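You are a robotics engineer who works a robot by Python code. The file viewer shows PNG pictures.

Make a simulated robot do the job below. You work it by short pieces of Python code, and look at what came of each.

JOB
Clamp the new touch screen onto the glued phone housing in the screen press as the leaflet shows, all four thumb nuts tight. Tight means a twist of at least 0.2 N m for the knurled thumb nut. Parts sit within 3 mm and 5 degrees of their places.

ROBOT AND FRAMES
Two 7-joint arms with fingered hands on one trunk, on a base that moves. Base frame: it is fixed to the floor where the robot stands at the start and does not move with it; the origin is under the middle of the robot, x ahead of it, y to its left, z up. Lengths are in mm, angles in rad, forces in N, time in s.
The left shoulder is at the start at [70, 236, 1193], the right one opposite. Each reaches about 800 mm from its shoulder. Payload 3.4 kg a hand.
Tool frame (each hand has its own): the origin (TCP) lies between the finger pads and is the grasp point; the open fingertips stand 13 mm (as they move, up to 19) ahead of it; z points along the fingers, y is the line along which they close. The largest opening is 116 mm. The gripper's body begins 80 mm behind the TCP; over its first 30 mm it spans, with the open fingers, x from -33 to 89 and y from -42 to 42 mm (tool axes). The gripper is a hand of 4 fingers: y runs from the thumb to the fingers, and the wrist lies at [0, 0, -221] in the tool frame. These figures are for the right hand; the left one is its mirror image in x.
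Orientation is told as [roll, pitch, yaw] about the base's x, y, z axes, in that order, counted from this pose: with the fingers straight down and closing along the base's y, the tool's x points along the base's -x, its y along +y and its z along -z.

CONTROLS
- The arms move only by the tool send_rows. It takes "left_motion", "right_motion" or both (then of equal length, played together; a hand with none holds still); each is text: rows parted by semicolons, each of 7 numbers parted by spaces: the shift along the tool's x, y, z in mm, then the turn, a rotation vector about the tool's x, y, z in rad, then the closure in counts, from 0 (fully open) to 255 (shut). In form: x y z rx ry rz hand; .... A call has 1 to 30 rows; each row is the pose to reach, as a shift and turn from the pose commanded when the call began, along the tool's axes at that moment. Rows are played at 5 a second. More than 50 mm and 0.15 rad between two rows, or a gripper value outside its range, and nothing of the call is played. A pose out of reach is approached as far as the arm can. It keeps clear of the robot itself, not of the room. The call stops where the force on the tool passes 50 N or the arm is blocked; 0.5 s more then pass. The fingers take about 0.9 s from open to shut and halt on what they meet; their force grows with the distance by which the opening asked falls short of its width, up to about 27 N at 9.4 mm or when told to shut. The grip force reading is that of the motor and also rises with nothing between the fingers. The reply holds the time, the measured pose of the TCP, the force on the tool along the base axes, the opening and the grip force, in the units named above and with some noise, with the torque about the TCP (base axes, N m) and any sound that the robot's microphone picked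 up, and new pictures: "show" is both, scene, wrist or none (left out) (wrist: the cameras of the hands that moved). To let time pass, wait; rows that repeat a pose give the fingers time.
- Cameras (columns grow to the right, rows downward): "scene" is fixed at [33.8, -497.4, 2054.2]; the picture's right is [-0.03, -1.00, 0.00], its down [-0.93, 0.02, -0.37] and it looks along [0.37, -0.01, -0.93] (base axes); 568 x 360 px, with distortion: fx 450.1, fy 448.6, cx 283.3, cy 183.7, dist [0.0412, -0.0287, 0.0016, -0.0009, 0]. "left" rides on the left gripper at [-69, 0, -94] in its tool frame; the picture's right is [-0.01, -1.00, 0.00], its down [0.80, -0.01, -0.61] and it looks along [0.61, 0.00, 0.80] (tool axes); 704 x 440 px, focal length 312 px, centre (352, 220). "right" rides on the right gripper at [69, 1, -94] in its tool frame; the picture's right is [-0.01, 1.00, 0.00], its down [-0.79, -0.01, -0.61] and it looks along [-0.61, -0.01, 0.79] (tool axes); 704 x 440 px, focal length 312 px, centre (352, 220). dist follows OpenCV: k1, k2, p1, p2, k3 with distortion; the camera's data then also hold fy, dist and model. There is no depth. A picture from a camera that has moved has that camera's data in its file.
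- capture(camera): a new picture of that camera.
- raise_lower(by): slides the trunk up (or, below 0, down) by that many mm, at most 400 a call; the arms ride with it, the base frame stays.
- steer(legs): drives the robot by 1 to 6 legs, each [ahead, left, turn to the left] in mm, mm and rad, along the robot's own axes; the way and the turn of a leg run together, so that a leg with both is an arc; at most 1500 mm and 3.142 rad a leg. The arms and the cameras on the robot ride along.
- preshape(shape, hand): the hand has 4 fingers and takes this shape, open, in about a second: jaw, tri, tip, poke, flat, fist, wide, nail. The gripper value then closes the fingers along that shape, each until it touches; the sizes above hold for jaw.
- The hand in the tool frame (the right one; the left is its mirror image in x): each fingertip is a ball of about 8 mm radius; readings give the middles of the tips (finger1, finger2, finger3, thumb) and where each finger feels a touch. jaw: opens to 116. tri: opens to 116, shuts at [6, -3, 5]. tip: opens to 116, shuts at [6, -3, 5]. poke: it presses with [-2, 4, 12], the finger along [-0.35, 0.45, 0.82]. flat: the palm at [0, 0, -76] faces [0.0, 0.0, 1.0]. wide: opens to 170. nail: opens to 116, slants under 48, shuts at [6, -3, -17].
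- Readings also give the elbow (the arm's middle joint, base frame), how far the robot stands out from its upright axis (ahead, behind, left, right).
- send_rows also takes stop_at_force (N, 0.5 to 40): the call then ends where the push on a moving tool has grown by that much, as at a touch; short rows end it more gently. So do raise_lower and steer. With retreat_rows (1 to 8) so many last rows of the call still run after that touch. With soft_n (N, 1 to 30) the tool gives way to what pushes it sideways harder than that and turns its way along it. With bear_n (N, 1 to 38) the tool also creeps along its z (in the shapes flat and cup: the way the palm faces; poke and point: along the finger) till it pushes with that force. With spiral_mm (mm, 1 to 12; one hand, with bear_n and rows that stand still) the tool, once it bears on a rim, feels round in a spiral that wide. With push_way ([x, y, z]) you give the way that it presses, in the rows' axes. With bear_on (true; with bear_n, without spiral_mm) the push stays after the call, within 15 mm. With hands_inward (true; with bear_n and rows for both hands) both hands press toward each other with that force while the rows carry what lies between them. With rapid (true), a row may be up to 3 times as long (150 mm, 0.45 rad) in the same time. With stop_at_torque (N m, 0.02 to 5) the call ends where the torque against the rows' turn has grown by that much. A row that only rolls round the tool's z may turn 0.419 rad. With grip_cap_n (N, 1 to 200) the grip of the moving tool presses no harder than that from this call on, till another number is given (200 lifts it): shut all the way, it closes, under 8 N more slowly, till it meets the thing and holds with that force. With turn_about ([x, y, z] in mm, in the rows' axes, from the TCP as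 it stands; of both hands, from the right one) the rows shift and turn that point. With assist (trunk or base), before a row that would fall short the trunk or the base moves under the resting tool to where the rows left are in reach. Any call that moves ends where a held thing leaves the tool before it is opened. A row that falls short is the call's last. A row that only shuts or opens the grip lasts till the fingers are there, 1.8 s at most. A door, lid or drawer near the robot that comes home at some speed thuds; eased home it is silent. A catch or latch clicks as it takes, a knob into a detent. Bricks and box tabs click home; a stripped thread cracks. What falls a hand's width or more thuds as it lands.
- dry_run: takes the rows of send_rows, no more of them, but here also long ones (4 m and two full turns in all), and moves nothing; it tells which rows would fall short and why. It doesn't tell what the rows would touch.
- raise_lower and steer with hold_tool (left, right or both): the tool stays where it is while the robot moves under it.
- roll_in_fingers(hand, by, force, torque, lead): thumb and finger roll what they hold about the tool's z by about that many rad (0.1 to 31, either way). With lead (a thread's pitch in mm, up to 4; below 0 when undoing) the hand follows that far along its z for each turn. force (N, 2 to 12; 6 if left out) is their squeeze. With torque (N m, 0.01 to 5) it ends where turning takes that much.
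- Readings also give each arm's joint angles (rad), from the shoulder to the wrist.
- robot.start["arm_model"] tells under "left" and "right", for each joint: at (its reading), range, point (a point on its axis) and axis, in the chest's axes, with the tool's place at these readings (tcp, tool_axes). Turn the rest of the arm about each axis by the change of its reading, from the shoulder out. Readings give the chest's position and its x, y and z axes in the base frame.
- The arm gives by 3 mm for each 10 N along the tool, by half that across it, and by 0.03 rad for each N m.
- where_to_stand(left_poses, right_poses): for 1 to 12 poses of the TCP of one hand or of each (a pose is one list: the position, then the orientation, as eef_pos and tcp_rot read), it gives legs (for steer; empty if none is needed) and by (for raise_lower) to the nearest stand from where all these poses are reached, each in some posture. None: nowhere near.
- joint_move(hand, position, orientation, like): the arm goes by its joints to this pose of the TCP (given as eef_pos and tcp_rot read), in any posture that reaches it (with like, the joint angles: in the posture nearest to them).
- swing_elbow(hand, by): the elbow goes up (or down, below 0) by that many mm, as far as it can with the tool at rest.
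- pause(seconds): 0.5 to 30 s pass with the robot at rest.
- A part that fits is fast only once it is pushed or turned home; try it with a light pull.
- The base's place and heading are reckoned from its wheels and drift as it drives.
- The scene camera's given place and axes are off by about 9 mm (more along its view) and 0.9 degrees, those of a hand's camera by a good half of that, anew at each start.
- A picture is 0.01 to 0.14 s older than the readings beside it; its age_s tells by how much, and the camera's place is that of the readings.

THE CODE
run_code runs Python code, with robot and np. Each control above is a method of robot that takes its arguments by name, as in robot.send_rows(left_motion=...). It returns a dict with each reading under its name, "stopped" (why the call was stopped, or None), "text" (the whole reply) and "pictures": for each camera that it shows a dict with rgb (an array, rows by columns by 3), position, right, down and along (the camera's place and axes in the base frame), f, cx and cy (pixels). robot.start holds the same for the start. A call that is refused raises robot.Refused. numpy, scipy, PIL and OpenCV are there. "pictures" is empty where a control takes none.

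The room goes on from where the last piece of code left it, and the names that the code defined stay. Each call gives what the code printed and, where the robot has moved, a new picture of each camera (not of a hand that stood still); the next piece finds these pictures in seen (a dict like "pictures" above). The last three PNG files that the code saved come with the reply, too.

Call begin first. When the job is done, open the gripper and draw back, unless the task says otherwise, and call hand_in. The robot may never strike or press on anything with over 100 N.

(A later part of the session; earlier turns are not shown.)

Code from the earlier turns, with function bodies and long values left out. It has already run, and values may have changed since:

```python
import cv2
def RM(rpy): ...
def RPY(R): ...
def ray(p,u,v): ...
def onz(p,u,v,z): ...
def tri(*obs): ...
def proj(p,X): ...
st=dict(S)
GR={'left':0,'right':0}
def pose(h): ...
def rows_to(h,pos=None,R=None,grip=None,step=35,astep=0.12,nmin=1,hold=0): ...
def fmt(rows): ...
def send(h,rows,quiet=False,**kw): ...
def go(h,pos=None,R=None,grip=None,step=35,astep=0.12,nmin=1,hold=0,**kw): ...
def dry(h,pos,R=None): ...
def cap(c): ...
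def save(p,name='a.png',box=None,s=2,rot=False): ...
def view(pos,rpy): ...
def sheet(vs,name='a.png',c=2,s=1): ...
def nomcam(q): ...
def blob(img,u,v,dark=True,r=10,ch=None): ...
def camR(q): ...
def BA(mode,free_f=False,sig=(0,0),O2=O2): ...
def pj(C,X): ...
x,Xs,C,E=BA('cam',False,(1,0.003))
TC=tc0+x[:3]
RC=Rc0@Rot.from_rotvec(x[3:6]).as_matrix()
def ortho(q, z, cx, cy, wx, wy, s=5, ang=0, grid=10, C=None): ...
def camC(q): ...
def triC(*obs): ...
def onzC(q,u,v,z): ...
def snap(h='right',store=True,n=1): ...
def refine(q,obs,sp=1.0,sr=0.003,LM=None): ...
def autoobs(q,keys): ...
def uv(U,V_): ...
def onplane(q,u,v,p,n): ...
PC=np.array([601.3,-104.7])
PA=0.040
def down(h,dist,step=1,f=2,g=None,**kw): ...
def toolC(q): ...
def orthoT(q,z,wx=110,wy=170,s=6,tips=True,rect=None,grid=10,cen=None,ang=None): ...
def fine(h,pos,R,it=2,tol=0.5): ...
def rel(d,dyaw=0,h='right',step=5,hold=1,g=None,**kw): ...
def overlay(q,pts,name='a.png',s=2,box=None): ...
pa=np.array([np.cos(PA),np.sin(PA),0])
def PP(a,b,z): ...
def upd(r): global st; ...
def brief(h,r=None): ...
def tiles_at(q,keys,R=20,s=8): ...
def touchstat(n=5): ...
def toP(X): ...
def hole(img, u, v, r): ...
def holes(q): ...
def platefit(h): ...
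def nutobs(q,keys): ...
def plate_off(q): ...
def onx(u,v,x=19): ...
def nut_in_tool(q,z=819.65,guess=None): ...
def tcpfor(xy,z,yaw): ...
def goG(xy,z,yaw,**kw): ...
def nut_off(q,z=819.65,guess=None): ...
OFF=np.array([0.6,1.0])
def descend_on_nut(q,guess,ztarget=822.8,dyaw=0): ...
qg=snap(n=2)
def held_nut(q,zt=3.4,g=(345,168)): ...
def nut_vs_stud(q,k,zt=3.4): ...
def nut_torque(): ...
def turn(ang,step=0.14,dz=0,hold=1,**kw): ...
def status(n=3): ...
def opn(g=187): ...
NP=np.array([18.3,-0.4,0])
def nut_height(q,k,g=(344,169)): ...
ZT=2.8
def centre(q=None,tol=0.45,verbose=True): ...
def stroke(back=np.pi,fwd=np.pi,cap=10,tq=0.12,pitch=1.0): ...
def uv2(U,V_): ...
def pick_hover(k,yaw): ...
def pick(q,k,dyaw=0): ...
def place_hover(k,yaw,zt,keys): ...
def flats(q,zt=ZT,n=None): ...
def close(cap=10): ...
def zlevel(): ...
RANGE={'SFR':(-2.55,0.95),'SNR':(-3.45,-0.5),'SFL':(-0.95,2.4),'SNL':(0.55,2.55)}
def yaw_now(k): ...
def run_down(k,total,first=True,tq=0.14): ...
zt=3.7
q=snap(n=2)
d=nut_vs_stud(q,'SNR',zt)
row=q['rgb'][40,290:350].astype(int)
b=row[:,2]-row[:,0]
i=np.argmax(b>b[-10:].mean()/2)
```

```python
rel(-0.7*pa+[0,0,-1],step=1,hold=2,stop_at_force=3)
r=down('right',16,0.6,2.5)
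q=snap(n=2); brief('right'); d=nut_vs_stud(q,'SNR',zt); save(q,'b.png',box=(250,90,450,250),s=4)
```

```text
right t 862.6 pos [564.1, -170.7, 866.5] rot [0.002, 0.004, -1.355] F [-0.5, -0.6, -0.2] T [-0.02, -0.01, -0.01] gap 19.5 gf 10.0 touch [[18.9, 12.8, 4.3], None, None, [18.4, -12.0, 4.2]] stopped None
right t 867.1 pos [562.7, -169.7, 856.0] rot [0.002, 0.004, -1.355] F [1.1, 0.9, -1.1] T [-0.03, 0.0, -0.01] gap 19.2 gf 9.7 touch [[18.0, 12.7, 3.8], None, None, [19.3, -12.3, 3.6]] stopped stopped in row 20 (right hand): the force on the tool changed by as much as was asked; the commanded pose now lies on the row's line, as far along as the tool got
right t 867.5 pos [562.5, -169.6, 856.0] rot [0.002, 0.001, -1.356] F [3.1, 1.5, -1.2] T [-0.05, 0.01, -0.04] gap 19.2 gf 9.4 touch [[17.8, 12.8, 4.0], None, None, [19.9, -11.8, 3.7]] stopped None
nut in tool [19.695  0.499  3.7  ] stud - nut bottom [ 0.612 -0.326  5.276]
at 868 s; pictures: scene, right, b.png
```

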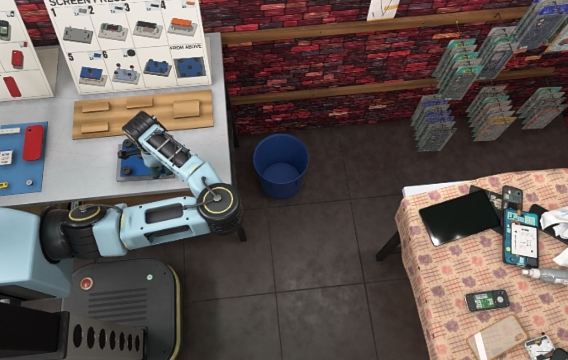

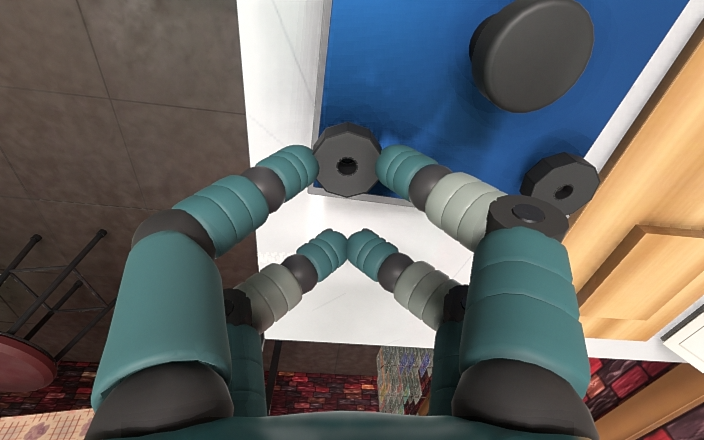

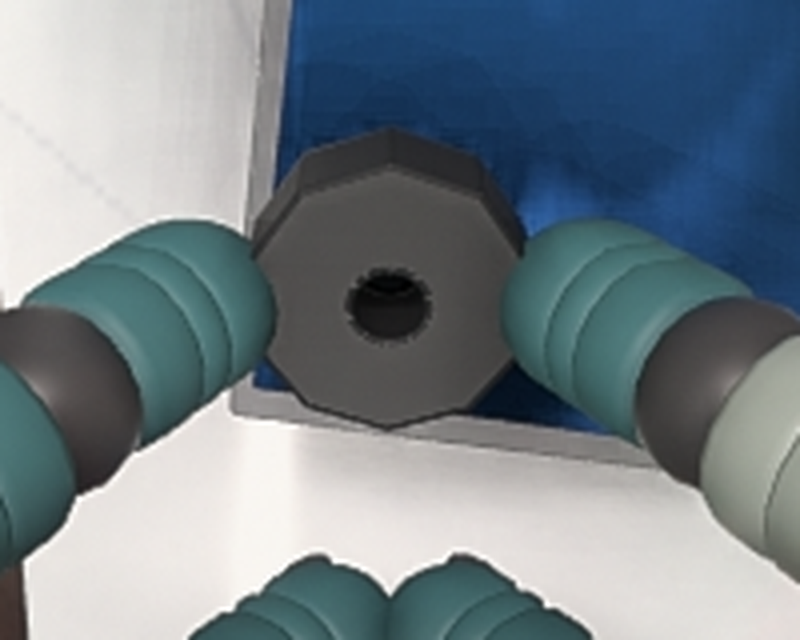

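```python
rel([0.6,0.3,0],quiet=True)
r=send('right',[[0]*6+[222]]*6,bear_n=2)
opn(); rel([0,0,-0.8],quiet=True); centre()
RANGE['SNR']=(-3.3,-0.5)
r=run_down('SNR',21.5,first=False)
q2=snap(n=2); save(q2,box=(250,90,450,250),s=4)
```

```text
right t 869.4 pos [562.7, -170.3, 855.4] rot [0.001, 0.006, -1.356] F [0.6, -0.5, 1.4] T [0.04, 0.0, 0.01] gap 19.2 gf 10.2 touch [[18.2, 12.7, 4.0], None, None, [18.1, -13.0, 4.2]] stopped None
  nut off [0.511 0.924] -> [ 0.128 -0.26 ] flats [33.19  0.06 13.  ]
  pinch point [ 559.65  -150.868  852.656] yaw 2.99 F [0.495 0.06  1.2  ] torque about nut 0.033 j7 2.655
SNR turned 2.8 gf 10.1 [[19.4, 12.3, 3.9], None, None, [19.2, -13.0, 3.9]]
  pinch point [ 559.236 -151.177  850.958] yaw 2.984 F [-0.27   0.655  1.31 ] torque about nut 0.014 j7 2.658
SNR turned 5.6 gf 9.6 [[20.3, 13.1, 3.6], None, None, [17.0, -14.3, 3.7]]
  pinch point [ 558.921 -151.186  850.364] yaw 2.978 F [-2.82  -0.67  -0.185] torque about nut 0.039 j7 2.663
SNR turned 8.4 gf 10.0 [[17.0, 12.6, 4.3], None, None, [19.0, -13.5, 2.7]]
  pinch point [ 559.921 -149.886  851.339] yaw 2.978 F [-3.28  -0.405  0.12 ] torque about nut 0.031 j7 2.667
SNR turned 11.2 gf 9.5 [[18.7, 12.5, 4.1], None, None, [17.8, -13.1, 3.6]]
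  pinch point [ 558.521 -151.586  850.419] yaw 2.978 F [-2.83  -0.265  0.03 ] torque about nut 0.042 j7 2.669
SNR turned 14.0 gf 10.3 [[17.6, 12.0, 3.9], None, None, [19.3, -12.8, 4.0]]
  pinch point [ 558.633 -149.595  850.429] yaw 2.983 F [-1.905  2.525  0.015] torque about nut 0.049 j7 2.656
SNR turned 16.8 gf 9.7 [[19.2, 12.0, 4.0], None, None, [18.0, -13.0, 4.1]]
  pinch point [ 559.228 -151.531  850.683] yaw 2.981 F [ 0.115 -0.59  -0.135] torque about nut -0.005 j7 2.665
SNR turned 19.6 gf 9.7 [[18.5, 11.7, 3.8], None, None, [19.4, -12.6, 4.4]]
  pinch point [ 559.41  -151.426  850.599] yaw -2.391 F [-5.58 -2.46  0.86] torque about nut 0.056 j7 1.691
SNR turned 21.5 gf 10.6 [[19.2, 11.7, 4.0], None, None, [18.4, -14.9, 4.0]]
at 990 s; pictures: scene, right, a.png
```

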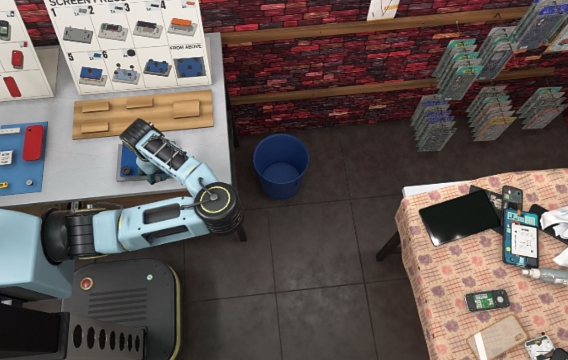

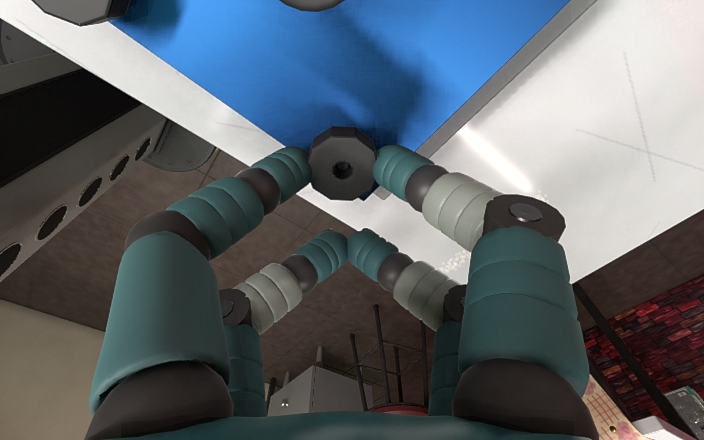

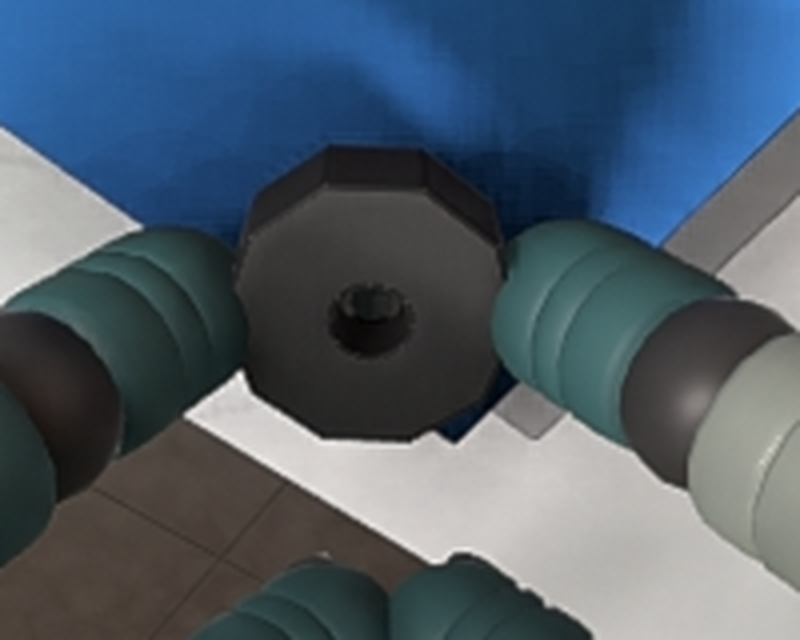

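```python
def tq(n=4):
    T=[];F=[]
    for i in range(n):
        upd(robot.pause(seconds=0.5)); T.append(nut_torque()); F.append(st['right_mean force'])
    return np.mean(T),np.mean(F,0)
def regrip(k,cap=25,yaw=None):
    opn(); hi=RANGE[k][1] if yaw is None else yaw
    if abs(yaw_now(k)-hi)>0.05:
        r=turn(yaw_now(k)-hi,stop_at_force=6,quiet=True); assert not r['stopped'],r['stopped']
    q=centre()
    send('right',[[0]*6+[g] for g in (197,205,215,228,240,240,240)],grip_cap_n=cap)
    return q
def creep(k,target,step=0.28,maxang=9):
    tot=0; log=[]
    while yaw_now(k)-step>RANGE[k][0]-0.02 and tot<maxang:
        r=turn(step,step=0.07,stop_at_torque=0.3,quiet=True); tot+=step
        t,F=tq(3); q=robot.capture(camera='right')['pictures']['right']; f=flats(q)
        print('  yaw %.2f torque %.3f'%(yaw_now(k),t),'F',F.round(1),'gf',st['right_grasp_force'],'gap',st['right_finger_gap'],'flats %.2f'%f[1],'z',zlevel(),r['stopped'] or '', [l for l in r['text'].split('\n') if 'sound' in l or 'heard' in l])
        log.append(t)
        if t>=target or r['stopped']: return t
    return None
regrip('SNR'); print(tq())
t=creep('SNR',0.11)
q2=snap(n=2); save(q2,box=(250,90,450,250),s=4)
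```

```text
nut off [ 2.013 -0.591] -> [ 1.455 -3.38 ] flats [ 6.03  0.15 13.1 ]
right t 999.4 pos [576.9, -159.5, 851.1] rot [0.006, -0.001, -0.501] F [-0.4, -1.7, -0.5] T [0.02, -0.07, 0.07] gap 23.1 gf 25.3 touch [[18.3, 13.0, 2.6], None, None, [20.5, -12.6, 3.6]] stopped None
(np.float64(0.0212411927582475), array([-1.235, -0.975,  0.005]))
  yaw -0.78 torque 0.015 F [-0.9  0.   0.1] gf 25.1 gap 23.0 flats 0.29 z 850.8  []
  yaw -1.06 torque 0.005 F [-0.9  0.6 -0.1] gf 24.7 gap 22.6 flats 0.30 z 850.8  []
  yaw -1.34 torque 0.036 F [-1.6 -0.4  0.1] gf 25.2 gap 22.6 flats -0.28 z 849.1  []
  yaw -1.62 torque 0.061 F [1.5 0.1 0.1] gf 24.9 gap 22.5 flats -0.03 z 851.0  []
  yaw -1.90 torque 0.065 F [-0.6 -0.4 -0.1] gf 24.6 gap 22.5 flats 0.27 z 850.9  []
  yaw -2.18 torque 0.037 F [-0.4  0.3 -0.1] gf 24.6 gap 22.5 flats -0.10 z 850.6  []
  yaw -2.46 torque 0.037 F [-0.4  0.1 -0.1] gf 24.7 gap 22.7 flats 0.03 z 850.5  []
  yaw -2.74 torque 0.050 F [-1.2 -0.7  0.2] gf 25.2 gap 22.7 flats -0.31 z 849.6  []
  yaw -3.02 torque 0.099 F [ 2.  -1.3  0.1] gf 25.2 gap 22.6 flats -0.31 z 850.2  []
  yaw -3.30 torque 0.096 F [-0.2 -0.3 -0.2] gf 24.6 gap 22.7 flats -0.31 z 850.7  []
at 1030 s; pictures: scene, right, a.png
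```

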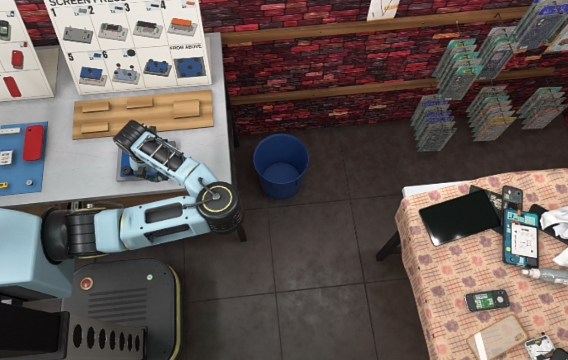

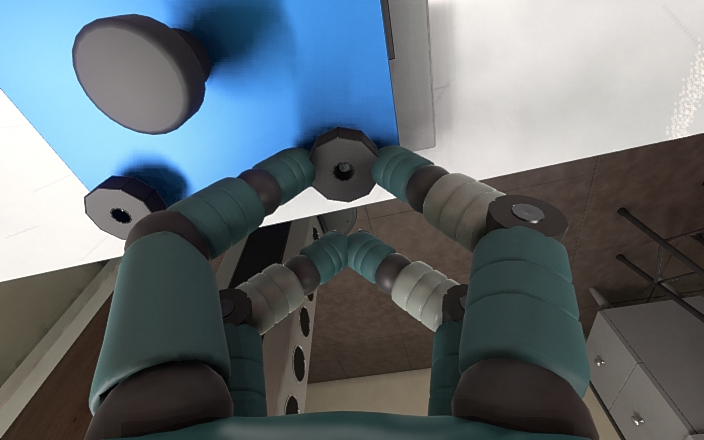

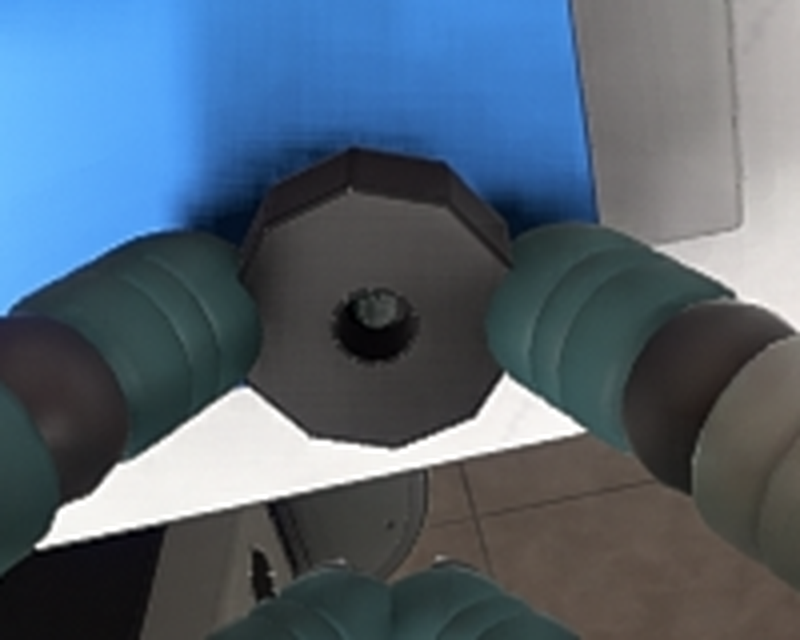

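```python
def find_bore(q,zt,g=None,rng=5.0):
    # matched filter for the bore's dark crescent, in the tool frame at depth zt
    gr=cv2.GaussianBlur(np.log(q['rgb'].astype(np.float32).mean(2)+8),(0,0),0.6)
    g=NP[:2] if g is None else g
    th=np.radians(np.linspace(70,290,23)); u=np.c_[np.cos(th),np.sin(th)]
    def score(Cs):
        def samp(r):
            Pn=Cs[:,None,:]+u[None]*r; P3=np.concatenate([Pn,np.full(Pn.shape[:2]+(1,),zt)],-1)
            w=pj((TC,RC),P3).astype(np.float32); return cv2.remap(gr,w[...,0],w[...,1],cv2.INTER_LINEAR)
        d=(samp(3.8)+samp(4.5))/2-(samp(3.0)+samp(2.6))/2
        return d.mean(1)-0.5*d.std(1)
    c=np.array(g,float)
    for r,s in ((rng,0.25),(0.3,0.05)):
        a=np.arange(-r,r+1e-6,s); Cs=c+np.array([(i,j) for i in a for j in a]); sc=score(Cs); c=Cs[np.argmax(sc)]
    return np.r_[c,zt],sc.max()
_held=held_nut
print(find_bore(qg,3.3),_held(qg,3.3),find_bore(q2,2.8))
def held_nut(q,zt=3.4,g=None): return find_bore(q,zt)[0]
def onto(k,yaw=None,z=851.0):
    yaw=RANGE[k][1] if yaw is None else yaw
    if zlevel()<880: opn(); rel([0,0,890-zlevel()],step=7,quiet=True)
    cur=st['right_joint angles'][6]
    # turn through the middle of the wrist's range, never across its stop
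    y0=(-0.6-cur)/0.94; y0=y0+((st['right_tcp_rot'][2]-y0+np.pi)%(2*np.pi)-np.pi)
    n=int(np.ceil(abs(yaw-y0)/2.0)); p0=pose('right')[0]; p1=tcpfor(Xs[k][:2]+OFF,890,yaw)
    for i in range(1,n+1): go('right',p0+(p1-p0)*i/n,[0,0,y0+(yaw-y0)*i/n],quiet=True,grip=187,hold=1)
    goG(Xs[k][:2]+OFF,868,yaw,step=6,hold=2,quiet=True,stop_at_force=5)
    q=snap(store=False); zz=(toolC(q)[0][2]+zlevel())/2; b,s=find_bore(q,zz-848,rng=6); d=b-NP; print('hover off',d,s)
    r=send('right',[[d[0],d[1],(zz-z)*i/8,0,0,0,187] for i in range(1,9)]+[[d[0],d[1],zz-z,0,0,0,187]]*2,stop_at_force=4)
    q=centre(); print('z cam',toolC(q)[0][2],'z read',zlevel()); return q
q=onto('SFL'); save(q,box=(250,90,450,250),s=4)
```

```text
(array([18.85, -0.2 ,  3.3 ]), np.float32(0.99636674)) [18.974 -0.329  3.3  ] (array([17.7 , -0.85,  2.8 ]), np.float32(0.9768262))
hover off [-0.25   0.75  19.901] 1.1853278
right t 1048.9 pos [630.2, -45.5, 850.2] rot [-0.004, 0.001, 2.402] F [0.5, 0.1, -0.7] T [0.01, -0.02, -0.01] gap 29.8 gf 0.0 touch None stopped None
  nut off [-0.3 -0.1] flats [36.05  0.18 12.7 ]
z cam 850.1048899604438 z read 850.2
at 1049 s; pictures: scene, right, a.png
```

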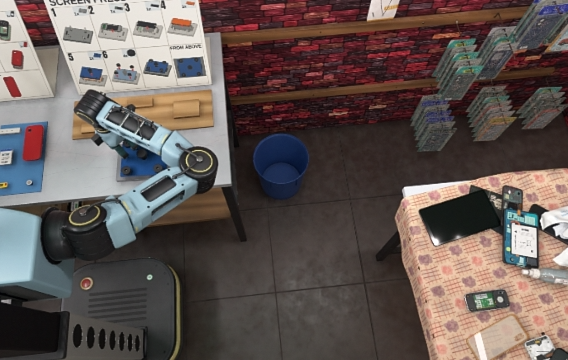

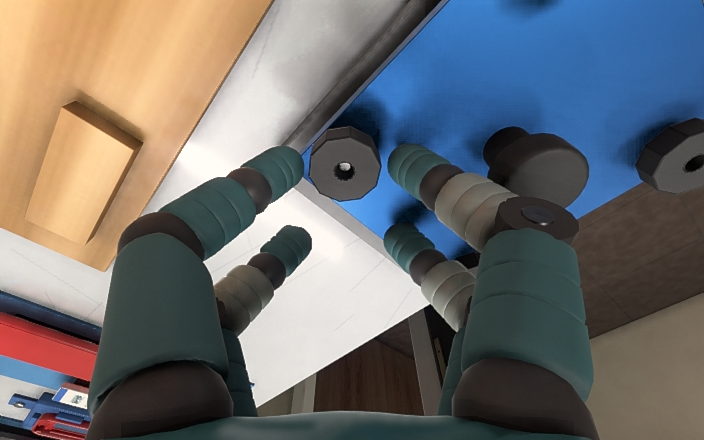

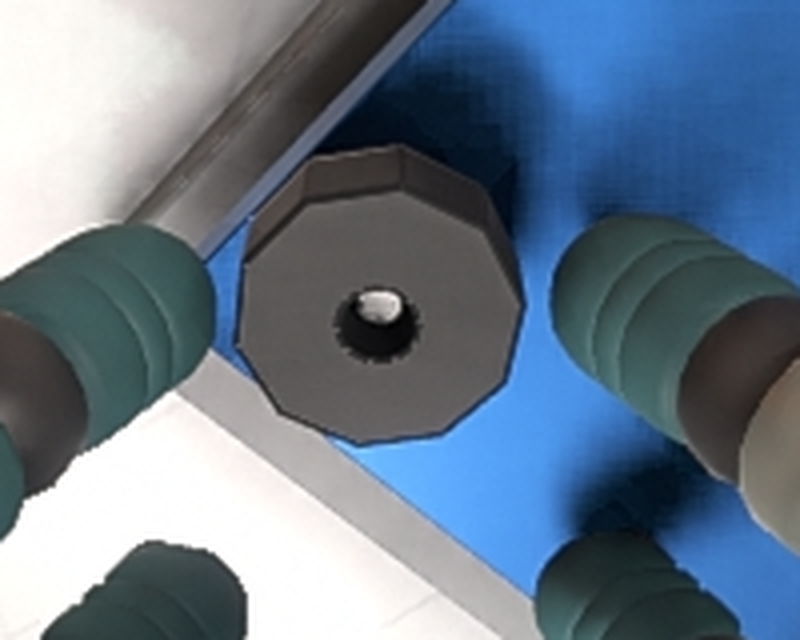

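```python
def grip_flats(cap=25):
    q=snap(store=False); ph=flats(q)[1]
    if ph<-0.05: ph+=np.pi/5
    if ph>0.05: turn(ph,quiet=True,stop_at_force=6); q=centre()
    send('right',[[0]*6+[g] for g in (197,205,215,228,240,240,240)],grip_cap_n=cap)
grip_flats()
t=creep('SFL',0.10)
if t is None:
    regrip('SFL'); t=creep('SFL',0.10)
q2=snap(n=2); save(q2,box=(250,90,450,250),s=4)
```

```text
nut off [-0.1 -0.2] flats [37.7  -0.01 12.7 ]
right t 1053.2 pos [632.0, -41.7, 851.2] rot [-0.001, 0.002, 2.223] F [0.9, 1.2, -0.6] T [-0.01, 0.05, -0.02] gap 22.0 gf 24.6 touch [[18.1, 12.4, 3.4], None, None, [18.6, -12.8, 2.7]] stopped None
  yaw 1.95 torque 0.026 F [-0.5 -0.6  0. ] gf 25.0 gap 21.6 flats 0.02 z 849.2  []
  yaw 1.66 torque 0.035 F [0.4 2.3 0.6] gf 25.2 gap 21.3 flats 0.02 z 850.7  []
  yaw 1.38 torque 0.007 F [0.6 2.7 0.2] gf 24.6 gap 21.2 flats 0.05 z 850.3  []
  yaw 1.10 torque 0.045 F [-1.4 -0.6 -0.1] gf 25.0 gap 21.2 flats 0.00 z 851.3  []
  yaw 0.82 torque 0.057 F [ 0.2 -0.6  0.9] gf 24.9 gap 21.2 flats 0.03 z 851.0  []
  yaw 0.55 torque 0.090 F [0.4 0.  1.5] gf 25.2 gap 20.8 flats 0.00 z 850.2  []
  yaw 0.26 torque 0.077 F [-0.7  0.8  0.1] gf 25.2 gap 20.8 flats -0.01 z 850.1  []
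  yaw -0.01 torque 0.081 F [0.  0.3 1.4] gf 25.0 gap 20.8 flats -0.03 z 850.6  []
  yaw -0.30 torque 0.088 F [-0.8 -0.1 -0.2] gf 25.0 gap 20.8 flats -0.01 z 850.7  []
  yaw -0.58 torque 0.138 F [ 1.5 -1.1  1.3] gf 25.5 gap 20.7 flats -0.04 z 850.9  []
at 1084 s; pictures: scene, right, a.png
```

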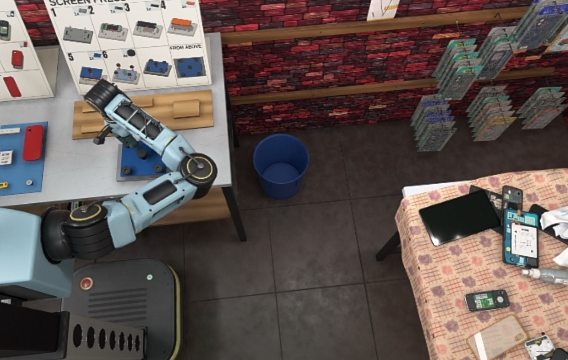

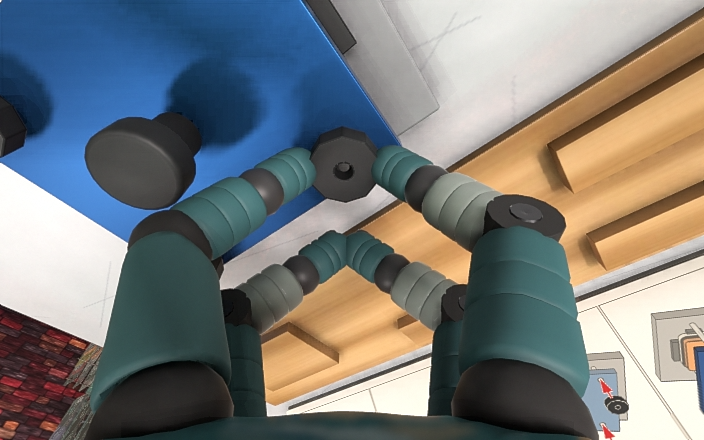

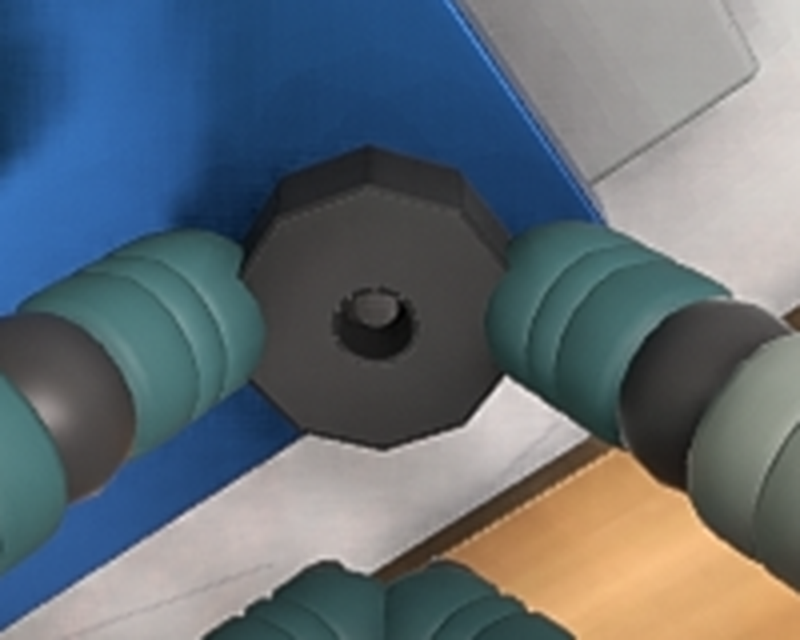

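```python
def tighten(k,target,step=0.35,maxstrokes=4):
    grip_flats()
    for i in range(maxstrokes):
        t=creep(k,target,step=step)
        if t is not None: return t
        opn(); r=turn(yaw_now(k)-RANGE[k][1],stop_at_force=6,quiet=True); assert not r['stopped']; centre(); grip_flats()
q=onto('SFR'); t=tighten('SFR',0.11)
qa=snap(n=2)
q=onto('SNL'); t=tighten('SNL',0.11)
qb=snap(n=2); sheet([k['rgb'][90:250,250:450] for k in (qa,qb)],c=2,s=3.5)
```

```text
hover off [-1.1  -0.2  20.15] 0.9671873
right t 1095.4 pos [660.4, -131.5, 850.6] rot [0.004, -0.002, 0.951] F [0.3, 0.6, -0.8] T [-0.02, -0.02, 0.01] gap 31.1 gf 0.0 touch None stopped None
  nut off [0.5  1.15] -> [ 0.35 -0.65] flats [31.07 -0.31 12.8 ]
z cam 850.7943872745982 z read 850.0
  nut off [ 0.8  -1.05] -> [-0.3   0.25] flats [36.08  0.09 12.8 ]
right t 1102.3 pos [663.0, -135.3, 850.5] rot [0.003, -0.003, 0.639] F [0.0, -0.4, -0.9] T [0.04, -0.01, 0.03] gap 23.5 gf 24.7 touch [[17.8, 13.0, 3.4], None, None, [19.0, -13.0, 3.4]] stopped None
  yaw 0.29 torque -0.003 F [-1.2  1.6  0.1] gf 24.3 gap 23.5 flats 0.11 z 849.9  []
  yaw -0.06 torque 0.037 F [ 0.5  0.4 -0.2] gf 25.2 gap 23.5 flats 0.12 z 850.3  []
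  yaw -0.41 torque 0.053 F [0.2 0.1 0.2] gf 24.7 gap 23.5 flats 0.17 z 850.7  []
  yaw -0.76 torque 0.011 F [-0.1  1.4  0.1] gf 25.0 gap 22.9 flats 0.11 z 849.8  []
  yaw -1.11 torque 0.110 F [-0.2  1.5  1. ] gf 25.0 gap 22.8 flats 0.06 z 849.4  []
hover off [ 0.7   -0.    20.846] 1.0140324
right t 1132.6 pos [539.8, -50.8, 849.3] rot [0.0, 0.001, 2.55] F [0.2, 0.2, 0.6] T [-0.01, 0.0, 0.04] gap 30.9 gf 0.0 touch None stopped None
  nut off [-0.6 -0.4] -> [-0.1   0.55] flats [44.88  0.   12.9 ]
z cam 849.83277917553 z read 850.3
right t 1136.6 pos [540.0, -49.4, 849.8] rot [0.0, 0.001, 2.547] F [0.0, 0.0, -0.6] T [-0.03, 0.04, -0.01] gap 22.2 gf 24.8 touch [[19.4, 13.0, 4.1], None, None, [17.4, -12.6, 3.2]] stopped None
  yaw 2.20 torque 0.021 F [ 2.6  0.4 -0.1] gf 25.4 gap 22.1 flats -0.12 z 849.5  []
  yaw 1.85 torque 0.021 F [ 1.4  0.2 -0. ] gf 25.3 gap 21.9 flats -0.13 z 849.8  []
  yaw 1.50 torque 0.006 F [2.9 0.2 0.1] gf 25.0 gap 21.1 flats -0.12 z 850.2  []
  yaw 1.15 torque 0.020 F [ 2.8 -0.5  0.3] gf 24.7 gap 21.2 flats -0.10 z 850.1  []
  yaw 0.80 torque 0.023 F [ 3.2  1.  -0. ] gf 25.3 gap 21.1 flats -0.10 z 851.1  []
  nut off [0.45 0.2 ] -> [0.45 0.2 ] flats [37.99 -0.31 12.8 ]
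  nut off [-0.6 -0.4] -> [0.7 0.3] flats [42.44 -0.01 12.8 ]
right t 1163.7 pos [544.0, -44.1, 849.2] rot [0.002, 0.002, 2.159] F [0.3, -0.4, -0.5] T [0.06, 0.05, 0.0] gap 21.3 gf 25.0 touch [[17.6, 13.0, 2.3], None, None, [18.5, -11.8, 2.6]] stopped None
  yaw 1.82 torque 0.047 F [1.7 0.6 0.1] gf 24.6 gap 21.3 flats 0.03 z 849.0  []
  yaw 1.47 torque 0.025 F [0.6 1.5 1.2] gf 25.5 gap 20.9 flats -0.07 z 849.9  []
  yaw 1.11 torque 0.051 F [2.4 1.  1.4] gf 25.2 gap 21.0 flats 0.09 z 848.2  []
  yaw 0.76 torque 0.107 F [ 2.  -1.3  1.1] gf 25.1 gap 20.9 flats -0.09 z 850.4  []
  nut off [0.25 0.45] -> [-0.7   0.25] flats [38.87 -0.12 12.7 ]
  nut off [ 0.55 -0.05] -> [ 0.55 -0.05] flats [45.13  0.   12.8 ]
right t 1188.1 pos [547.6, -42.5, 849.1] rot [0.008, -0.001, 2.047] F [-2.4, 4.5, -0.9] T [0.04, 0.12, -0.02] gap 21.9 gf 25.3 touch [[20.1, 13.4, 4.9], None, None, [19.8, -13.4, 2.6]] stopped None
  yaw 1.70 torque 0.153 F [1.1 6.8 0. ] gf 25.3 gap 21.5 flats -0.12 z 850.0  []
at 1192 s; pictures: scene, right, a.png
```

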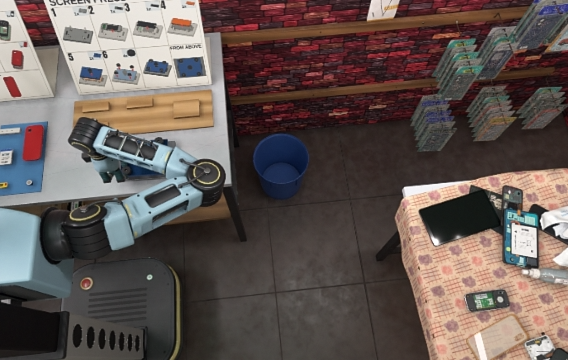

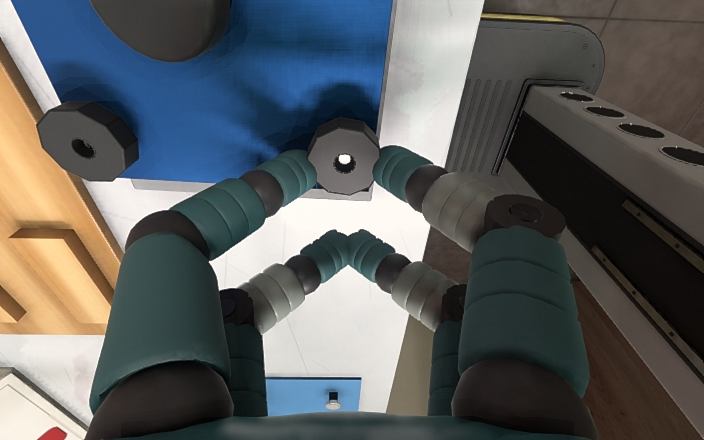

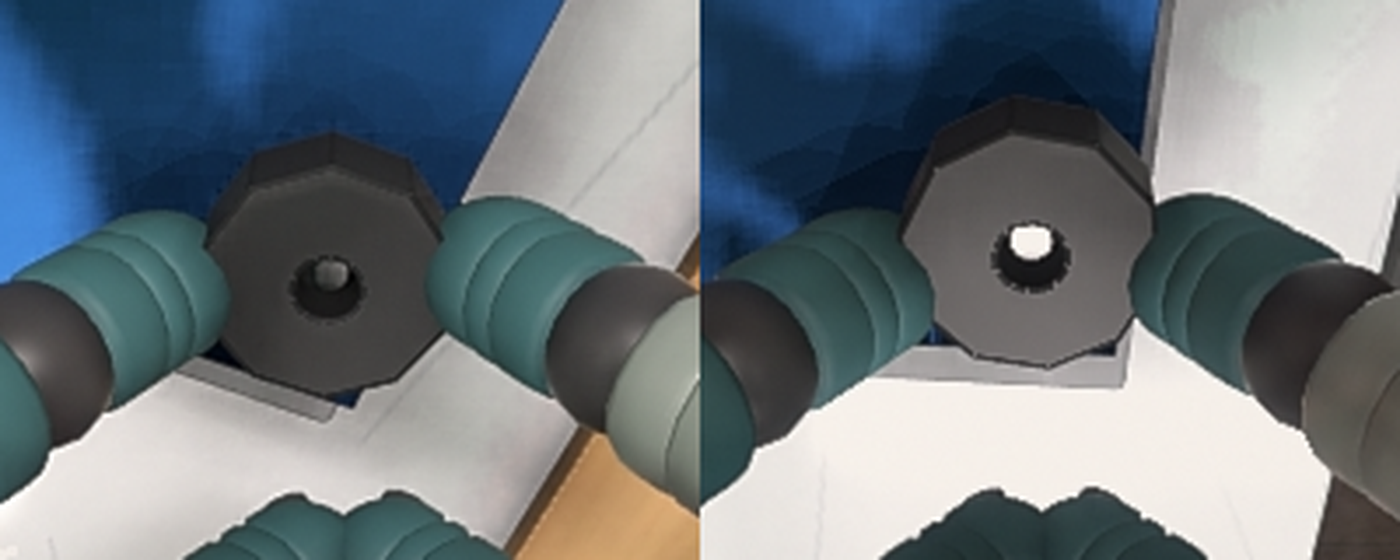

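```python
def creep(k,target,step=0.28,maxang=9):
    while yaw_now(k)-step>RANGE[k][0]-0.05:
        r=turn(step,step=0.07,stop_at_torque=0.25,quiet=True)
        t,F=tq(4)
        if t>target-0.02: t=(t+tq(4)[0])/2
        q=robot.capture(camera='right')['pictures']['right']; f=flats(q); n=held_nut(q,ZT)
        ex=[l for l in r['text'].split('\n') if not l.startswith(('time_s','left_','right_','trunk travel','robot x','stands out','chest','stopped in','right joints','left joints'))]
        print('  yaw %.2f torque %.3f'%(yaw_now(k),t),'F',F.round(1),'gf',st['right_grasp_force'],'flats %.2f'%f[1],'nut',n[:2],'z',zlevel(),r['stopped'] or '',ex or '')
        if t>=target or r['stopped']: return t
        if np.hypot(*F[:2])>5 or abs(n[0]-NP[0])>2.3: print('  off centre: regrip'); return None
    return None
def setz(z=850.4):
    q=snap(store=False); zz=(toolC(q)[0][2]+zlevel())/2
    if abs(zz-z)>0.6: send('right',[[0,0,zz-z,0,0,0,GR['right']]]*3,quiet=True)
def tighten(k,target,step=0.3,maxstrokes=5):
    for i in range(maxstrokes):
        grip_flats()
        t=creep(k,target,step=step)
        if t is not None: return t
        opn(); r=turn(yaw_now(k)-RANGE[k][1],stop_at_force=6,quiet=True); assert not r['stopped']; setz(); centre()
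opn(); r=turn(yaw_now('SNL')-RANGE['SNL'][1],stop_at_force=6); setz(); q=centre(); print('free',tq(6))
t=tighten('SNL',0.28,maxstrokes=2)
q2=snap(n=2); save(q2,box=(250,90,450,250),s=4)
```

```text
right t 1196.5 pos [540.2, -50.8, 848.9] rot [0.001, 0.0, 2.539] F [-0.2, -0.1, -0.1] T [-0.02, -0.04, -0.03] gap 31.3 gf 0.1 touch None stopped None
  nut off [0.65 0.2 ] -> [-0.95 -0.1 ] flats [43.03  0.06 12.7 ]
free (np.float64(-0.008452625003112125), array([-0.025,  0.133, -0.017]))
  nut off [-0.6  0.5] -> [-0.45 -0.95] flats [37.82  0.   12.7 ]
right t 1207.0 pos [540.0, -49.1, 850.0] rot [0.003, 0.0, 2.481] F [-0.2, 1.4, -0.1] T [0.02, 0.03, -0.07] gap 23.1 gf 24.7 touch [[20.0, 11.9, 2.9], None, None, [19.1, -14.2, 3.4]] stopped None
  yaw 2.19 torque 0.173 F [ 0.  -0.1  0. ] gf 25.5 flats -0.22 nut [17.95 -1.15] z 851.0  
  yaw 1.89 torque 0.225 F [ 0.7  0.5 -0.2] gf 24.9 flats -0.31 nut [17.8  -1.15] z 851.2  
  yaw 1.58 torque 0.246 F [-2.5 -0.3 -0.2] gf 25.3 flats -0.31 nut [17.5  -0.45] z 851.0  
  yaw 1.29 torque 0.244 F [ 0.1 -0.9  0.1] gf 24.9 flats -0.31 nut [17.8 -0.7] z 851.2  
  yaw 0.99 torque 0.294 F [-0.5  0.8  0.3] gf 25.4 flats -0.31 nut [17.75 -0.8 ] z 851.0
at 1229 s; pictures: scene, right, a.png
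```

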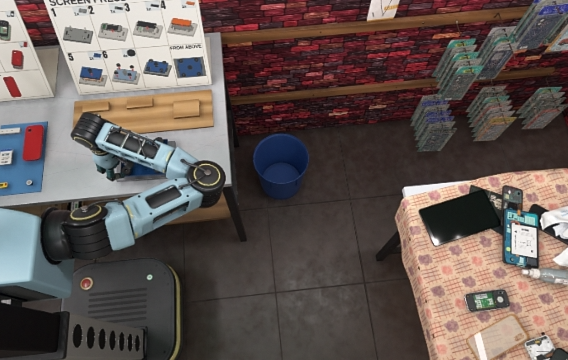

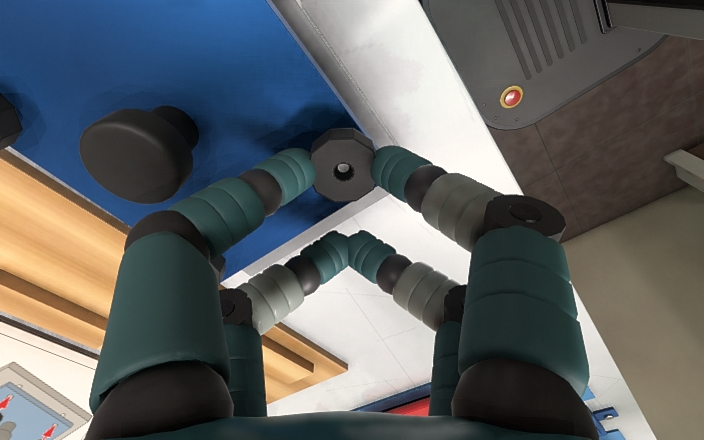

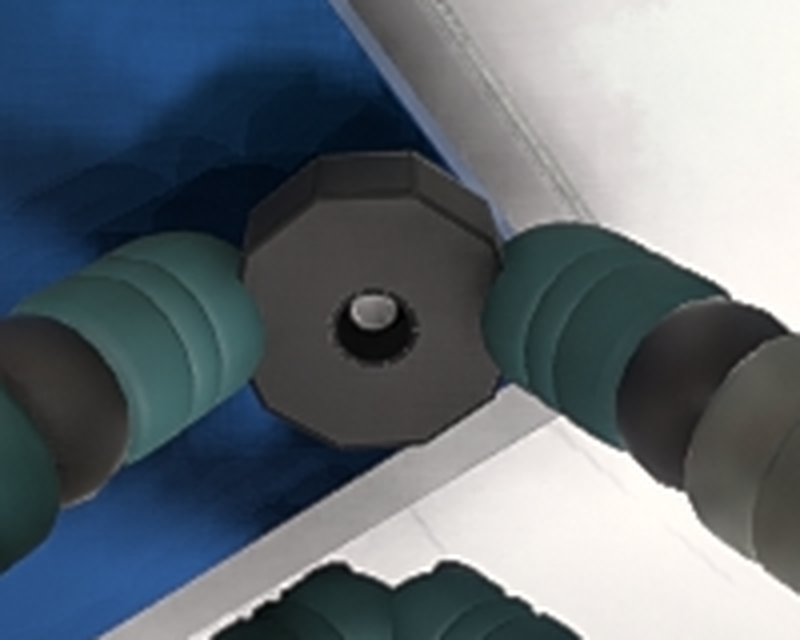

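```python
q=onto('SFR',z=850.6); t=tighten('SFR',0.28,maxstrokes=3)
q2=snap(n=2); save(q2,box=(250,90,450,250),s=4)
```

```text
hover off [ 2.3   -0.35  17.404] 0.7966119
right t 1237.8 pos [658.0, -130.7, 851.2] rot [-0.007, 0.001, 0.95] F [1.2, -0.3, -0.5] T [-0.03, 0.0, 0.03] gap 30.7 gf 0.1 touch None stopped None
  nut off [ 0.4 -0. ] flats [31.21  0.24 12.8 ]
z cam 850.7950074000207 z read 851.3
  nut off [ 0.95 -0.  ] -> [0.5  0.75] flats [31.22  0.   12.7 ]
right t 1243.4 pos [661.8, -134.2, 851.0] rot [-0.003, 0.002, 0.718] F [0.1, 0.2, -0.1] T [0.04, 0.04, -0.03] gap 22.3 gf 24.6 touch [[18.3, 12.1, 3.9], None, None, [17.7, -12.1, 2.5]] stopped None
  yaw 0.43 torque 0.245 F [ 0.2 -0.5  0.7] gf 24.7 flats -0.12 nut [18.35 -0.15] z 850.7  
  yaw 0.13 torque 0.275 F [ 1.4 -0.7 -0.1] gf 24.8 flats -0.15 nut [18.3  -0.15] z 852.6  
  yaw -0.17 torque 0.228 F [-0.5 -0.1  0.1] gf 25.8 flats -0.16 nut [18.2  -0.25] z 851.5  
  yaw -0.47 torque 0.338 F [-0.6 -1.6  1.2] gf 25.2 flats -0.31 nut [18.25 -0.65] z 850.2
at 1263 s; pictures: scene, right, a.png
```

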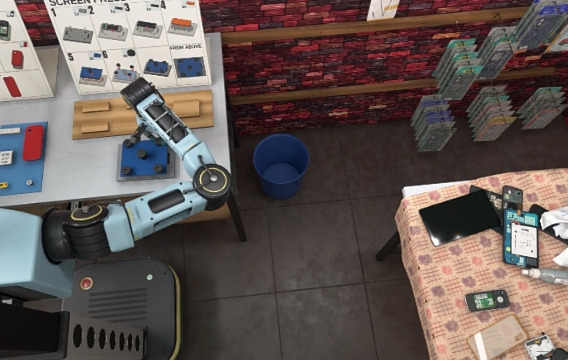

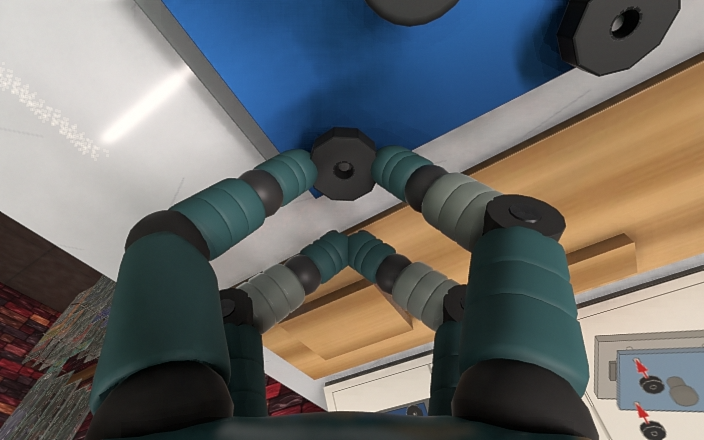

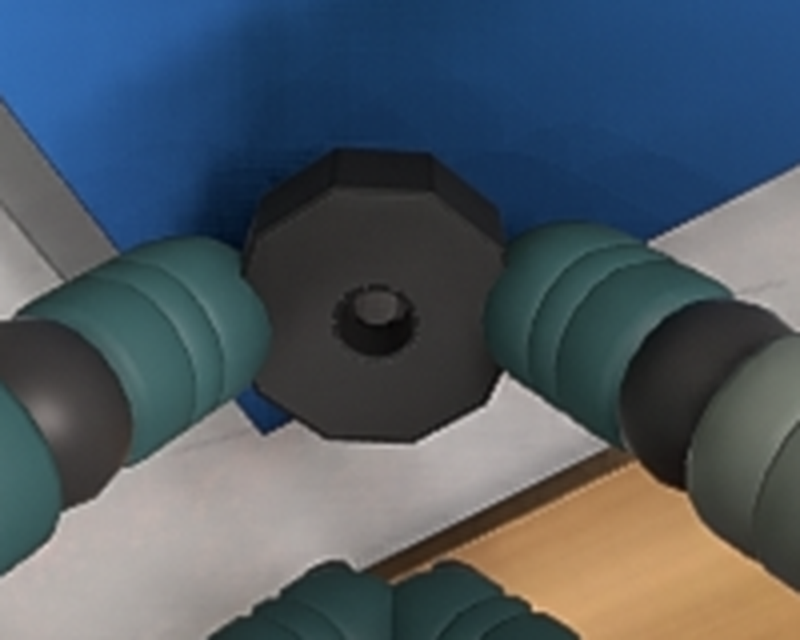

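```python
opn(); rel([0,0,45],step=7,quiet=True)
go('right',[625,-115,905],[0,0.2,0.1],hold=2,grip=30)
q=snap(n=2); qchk=q
save(orthoT(q,811.3,wx=170,wy=230,rect=(119,168.4),cen=PC,ang=PA,tips=False,s=5.5),'a.png',s=1)
```

```text
right t 1268.8 pos [623.9, -117.4, 905.3] rot [-0.001, 0.203, 0.1] F [0.2, 0.3, 1.2] T [0.01, 0.02, -0.01] gap 101.4 gf 0.1 touch None stopped None
at 1269 s; pictures: scene, right, a.png
```

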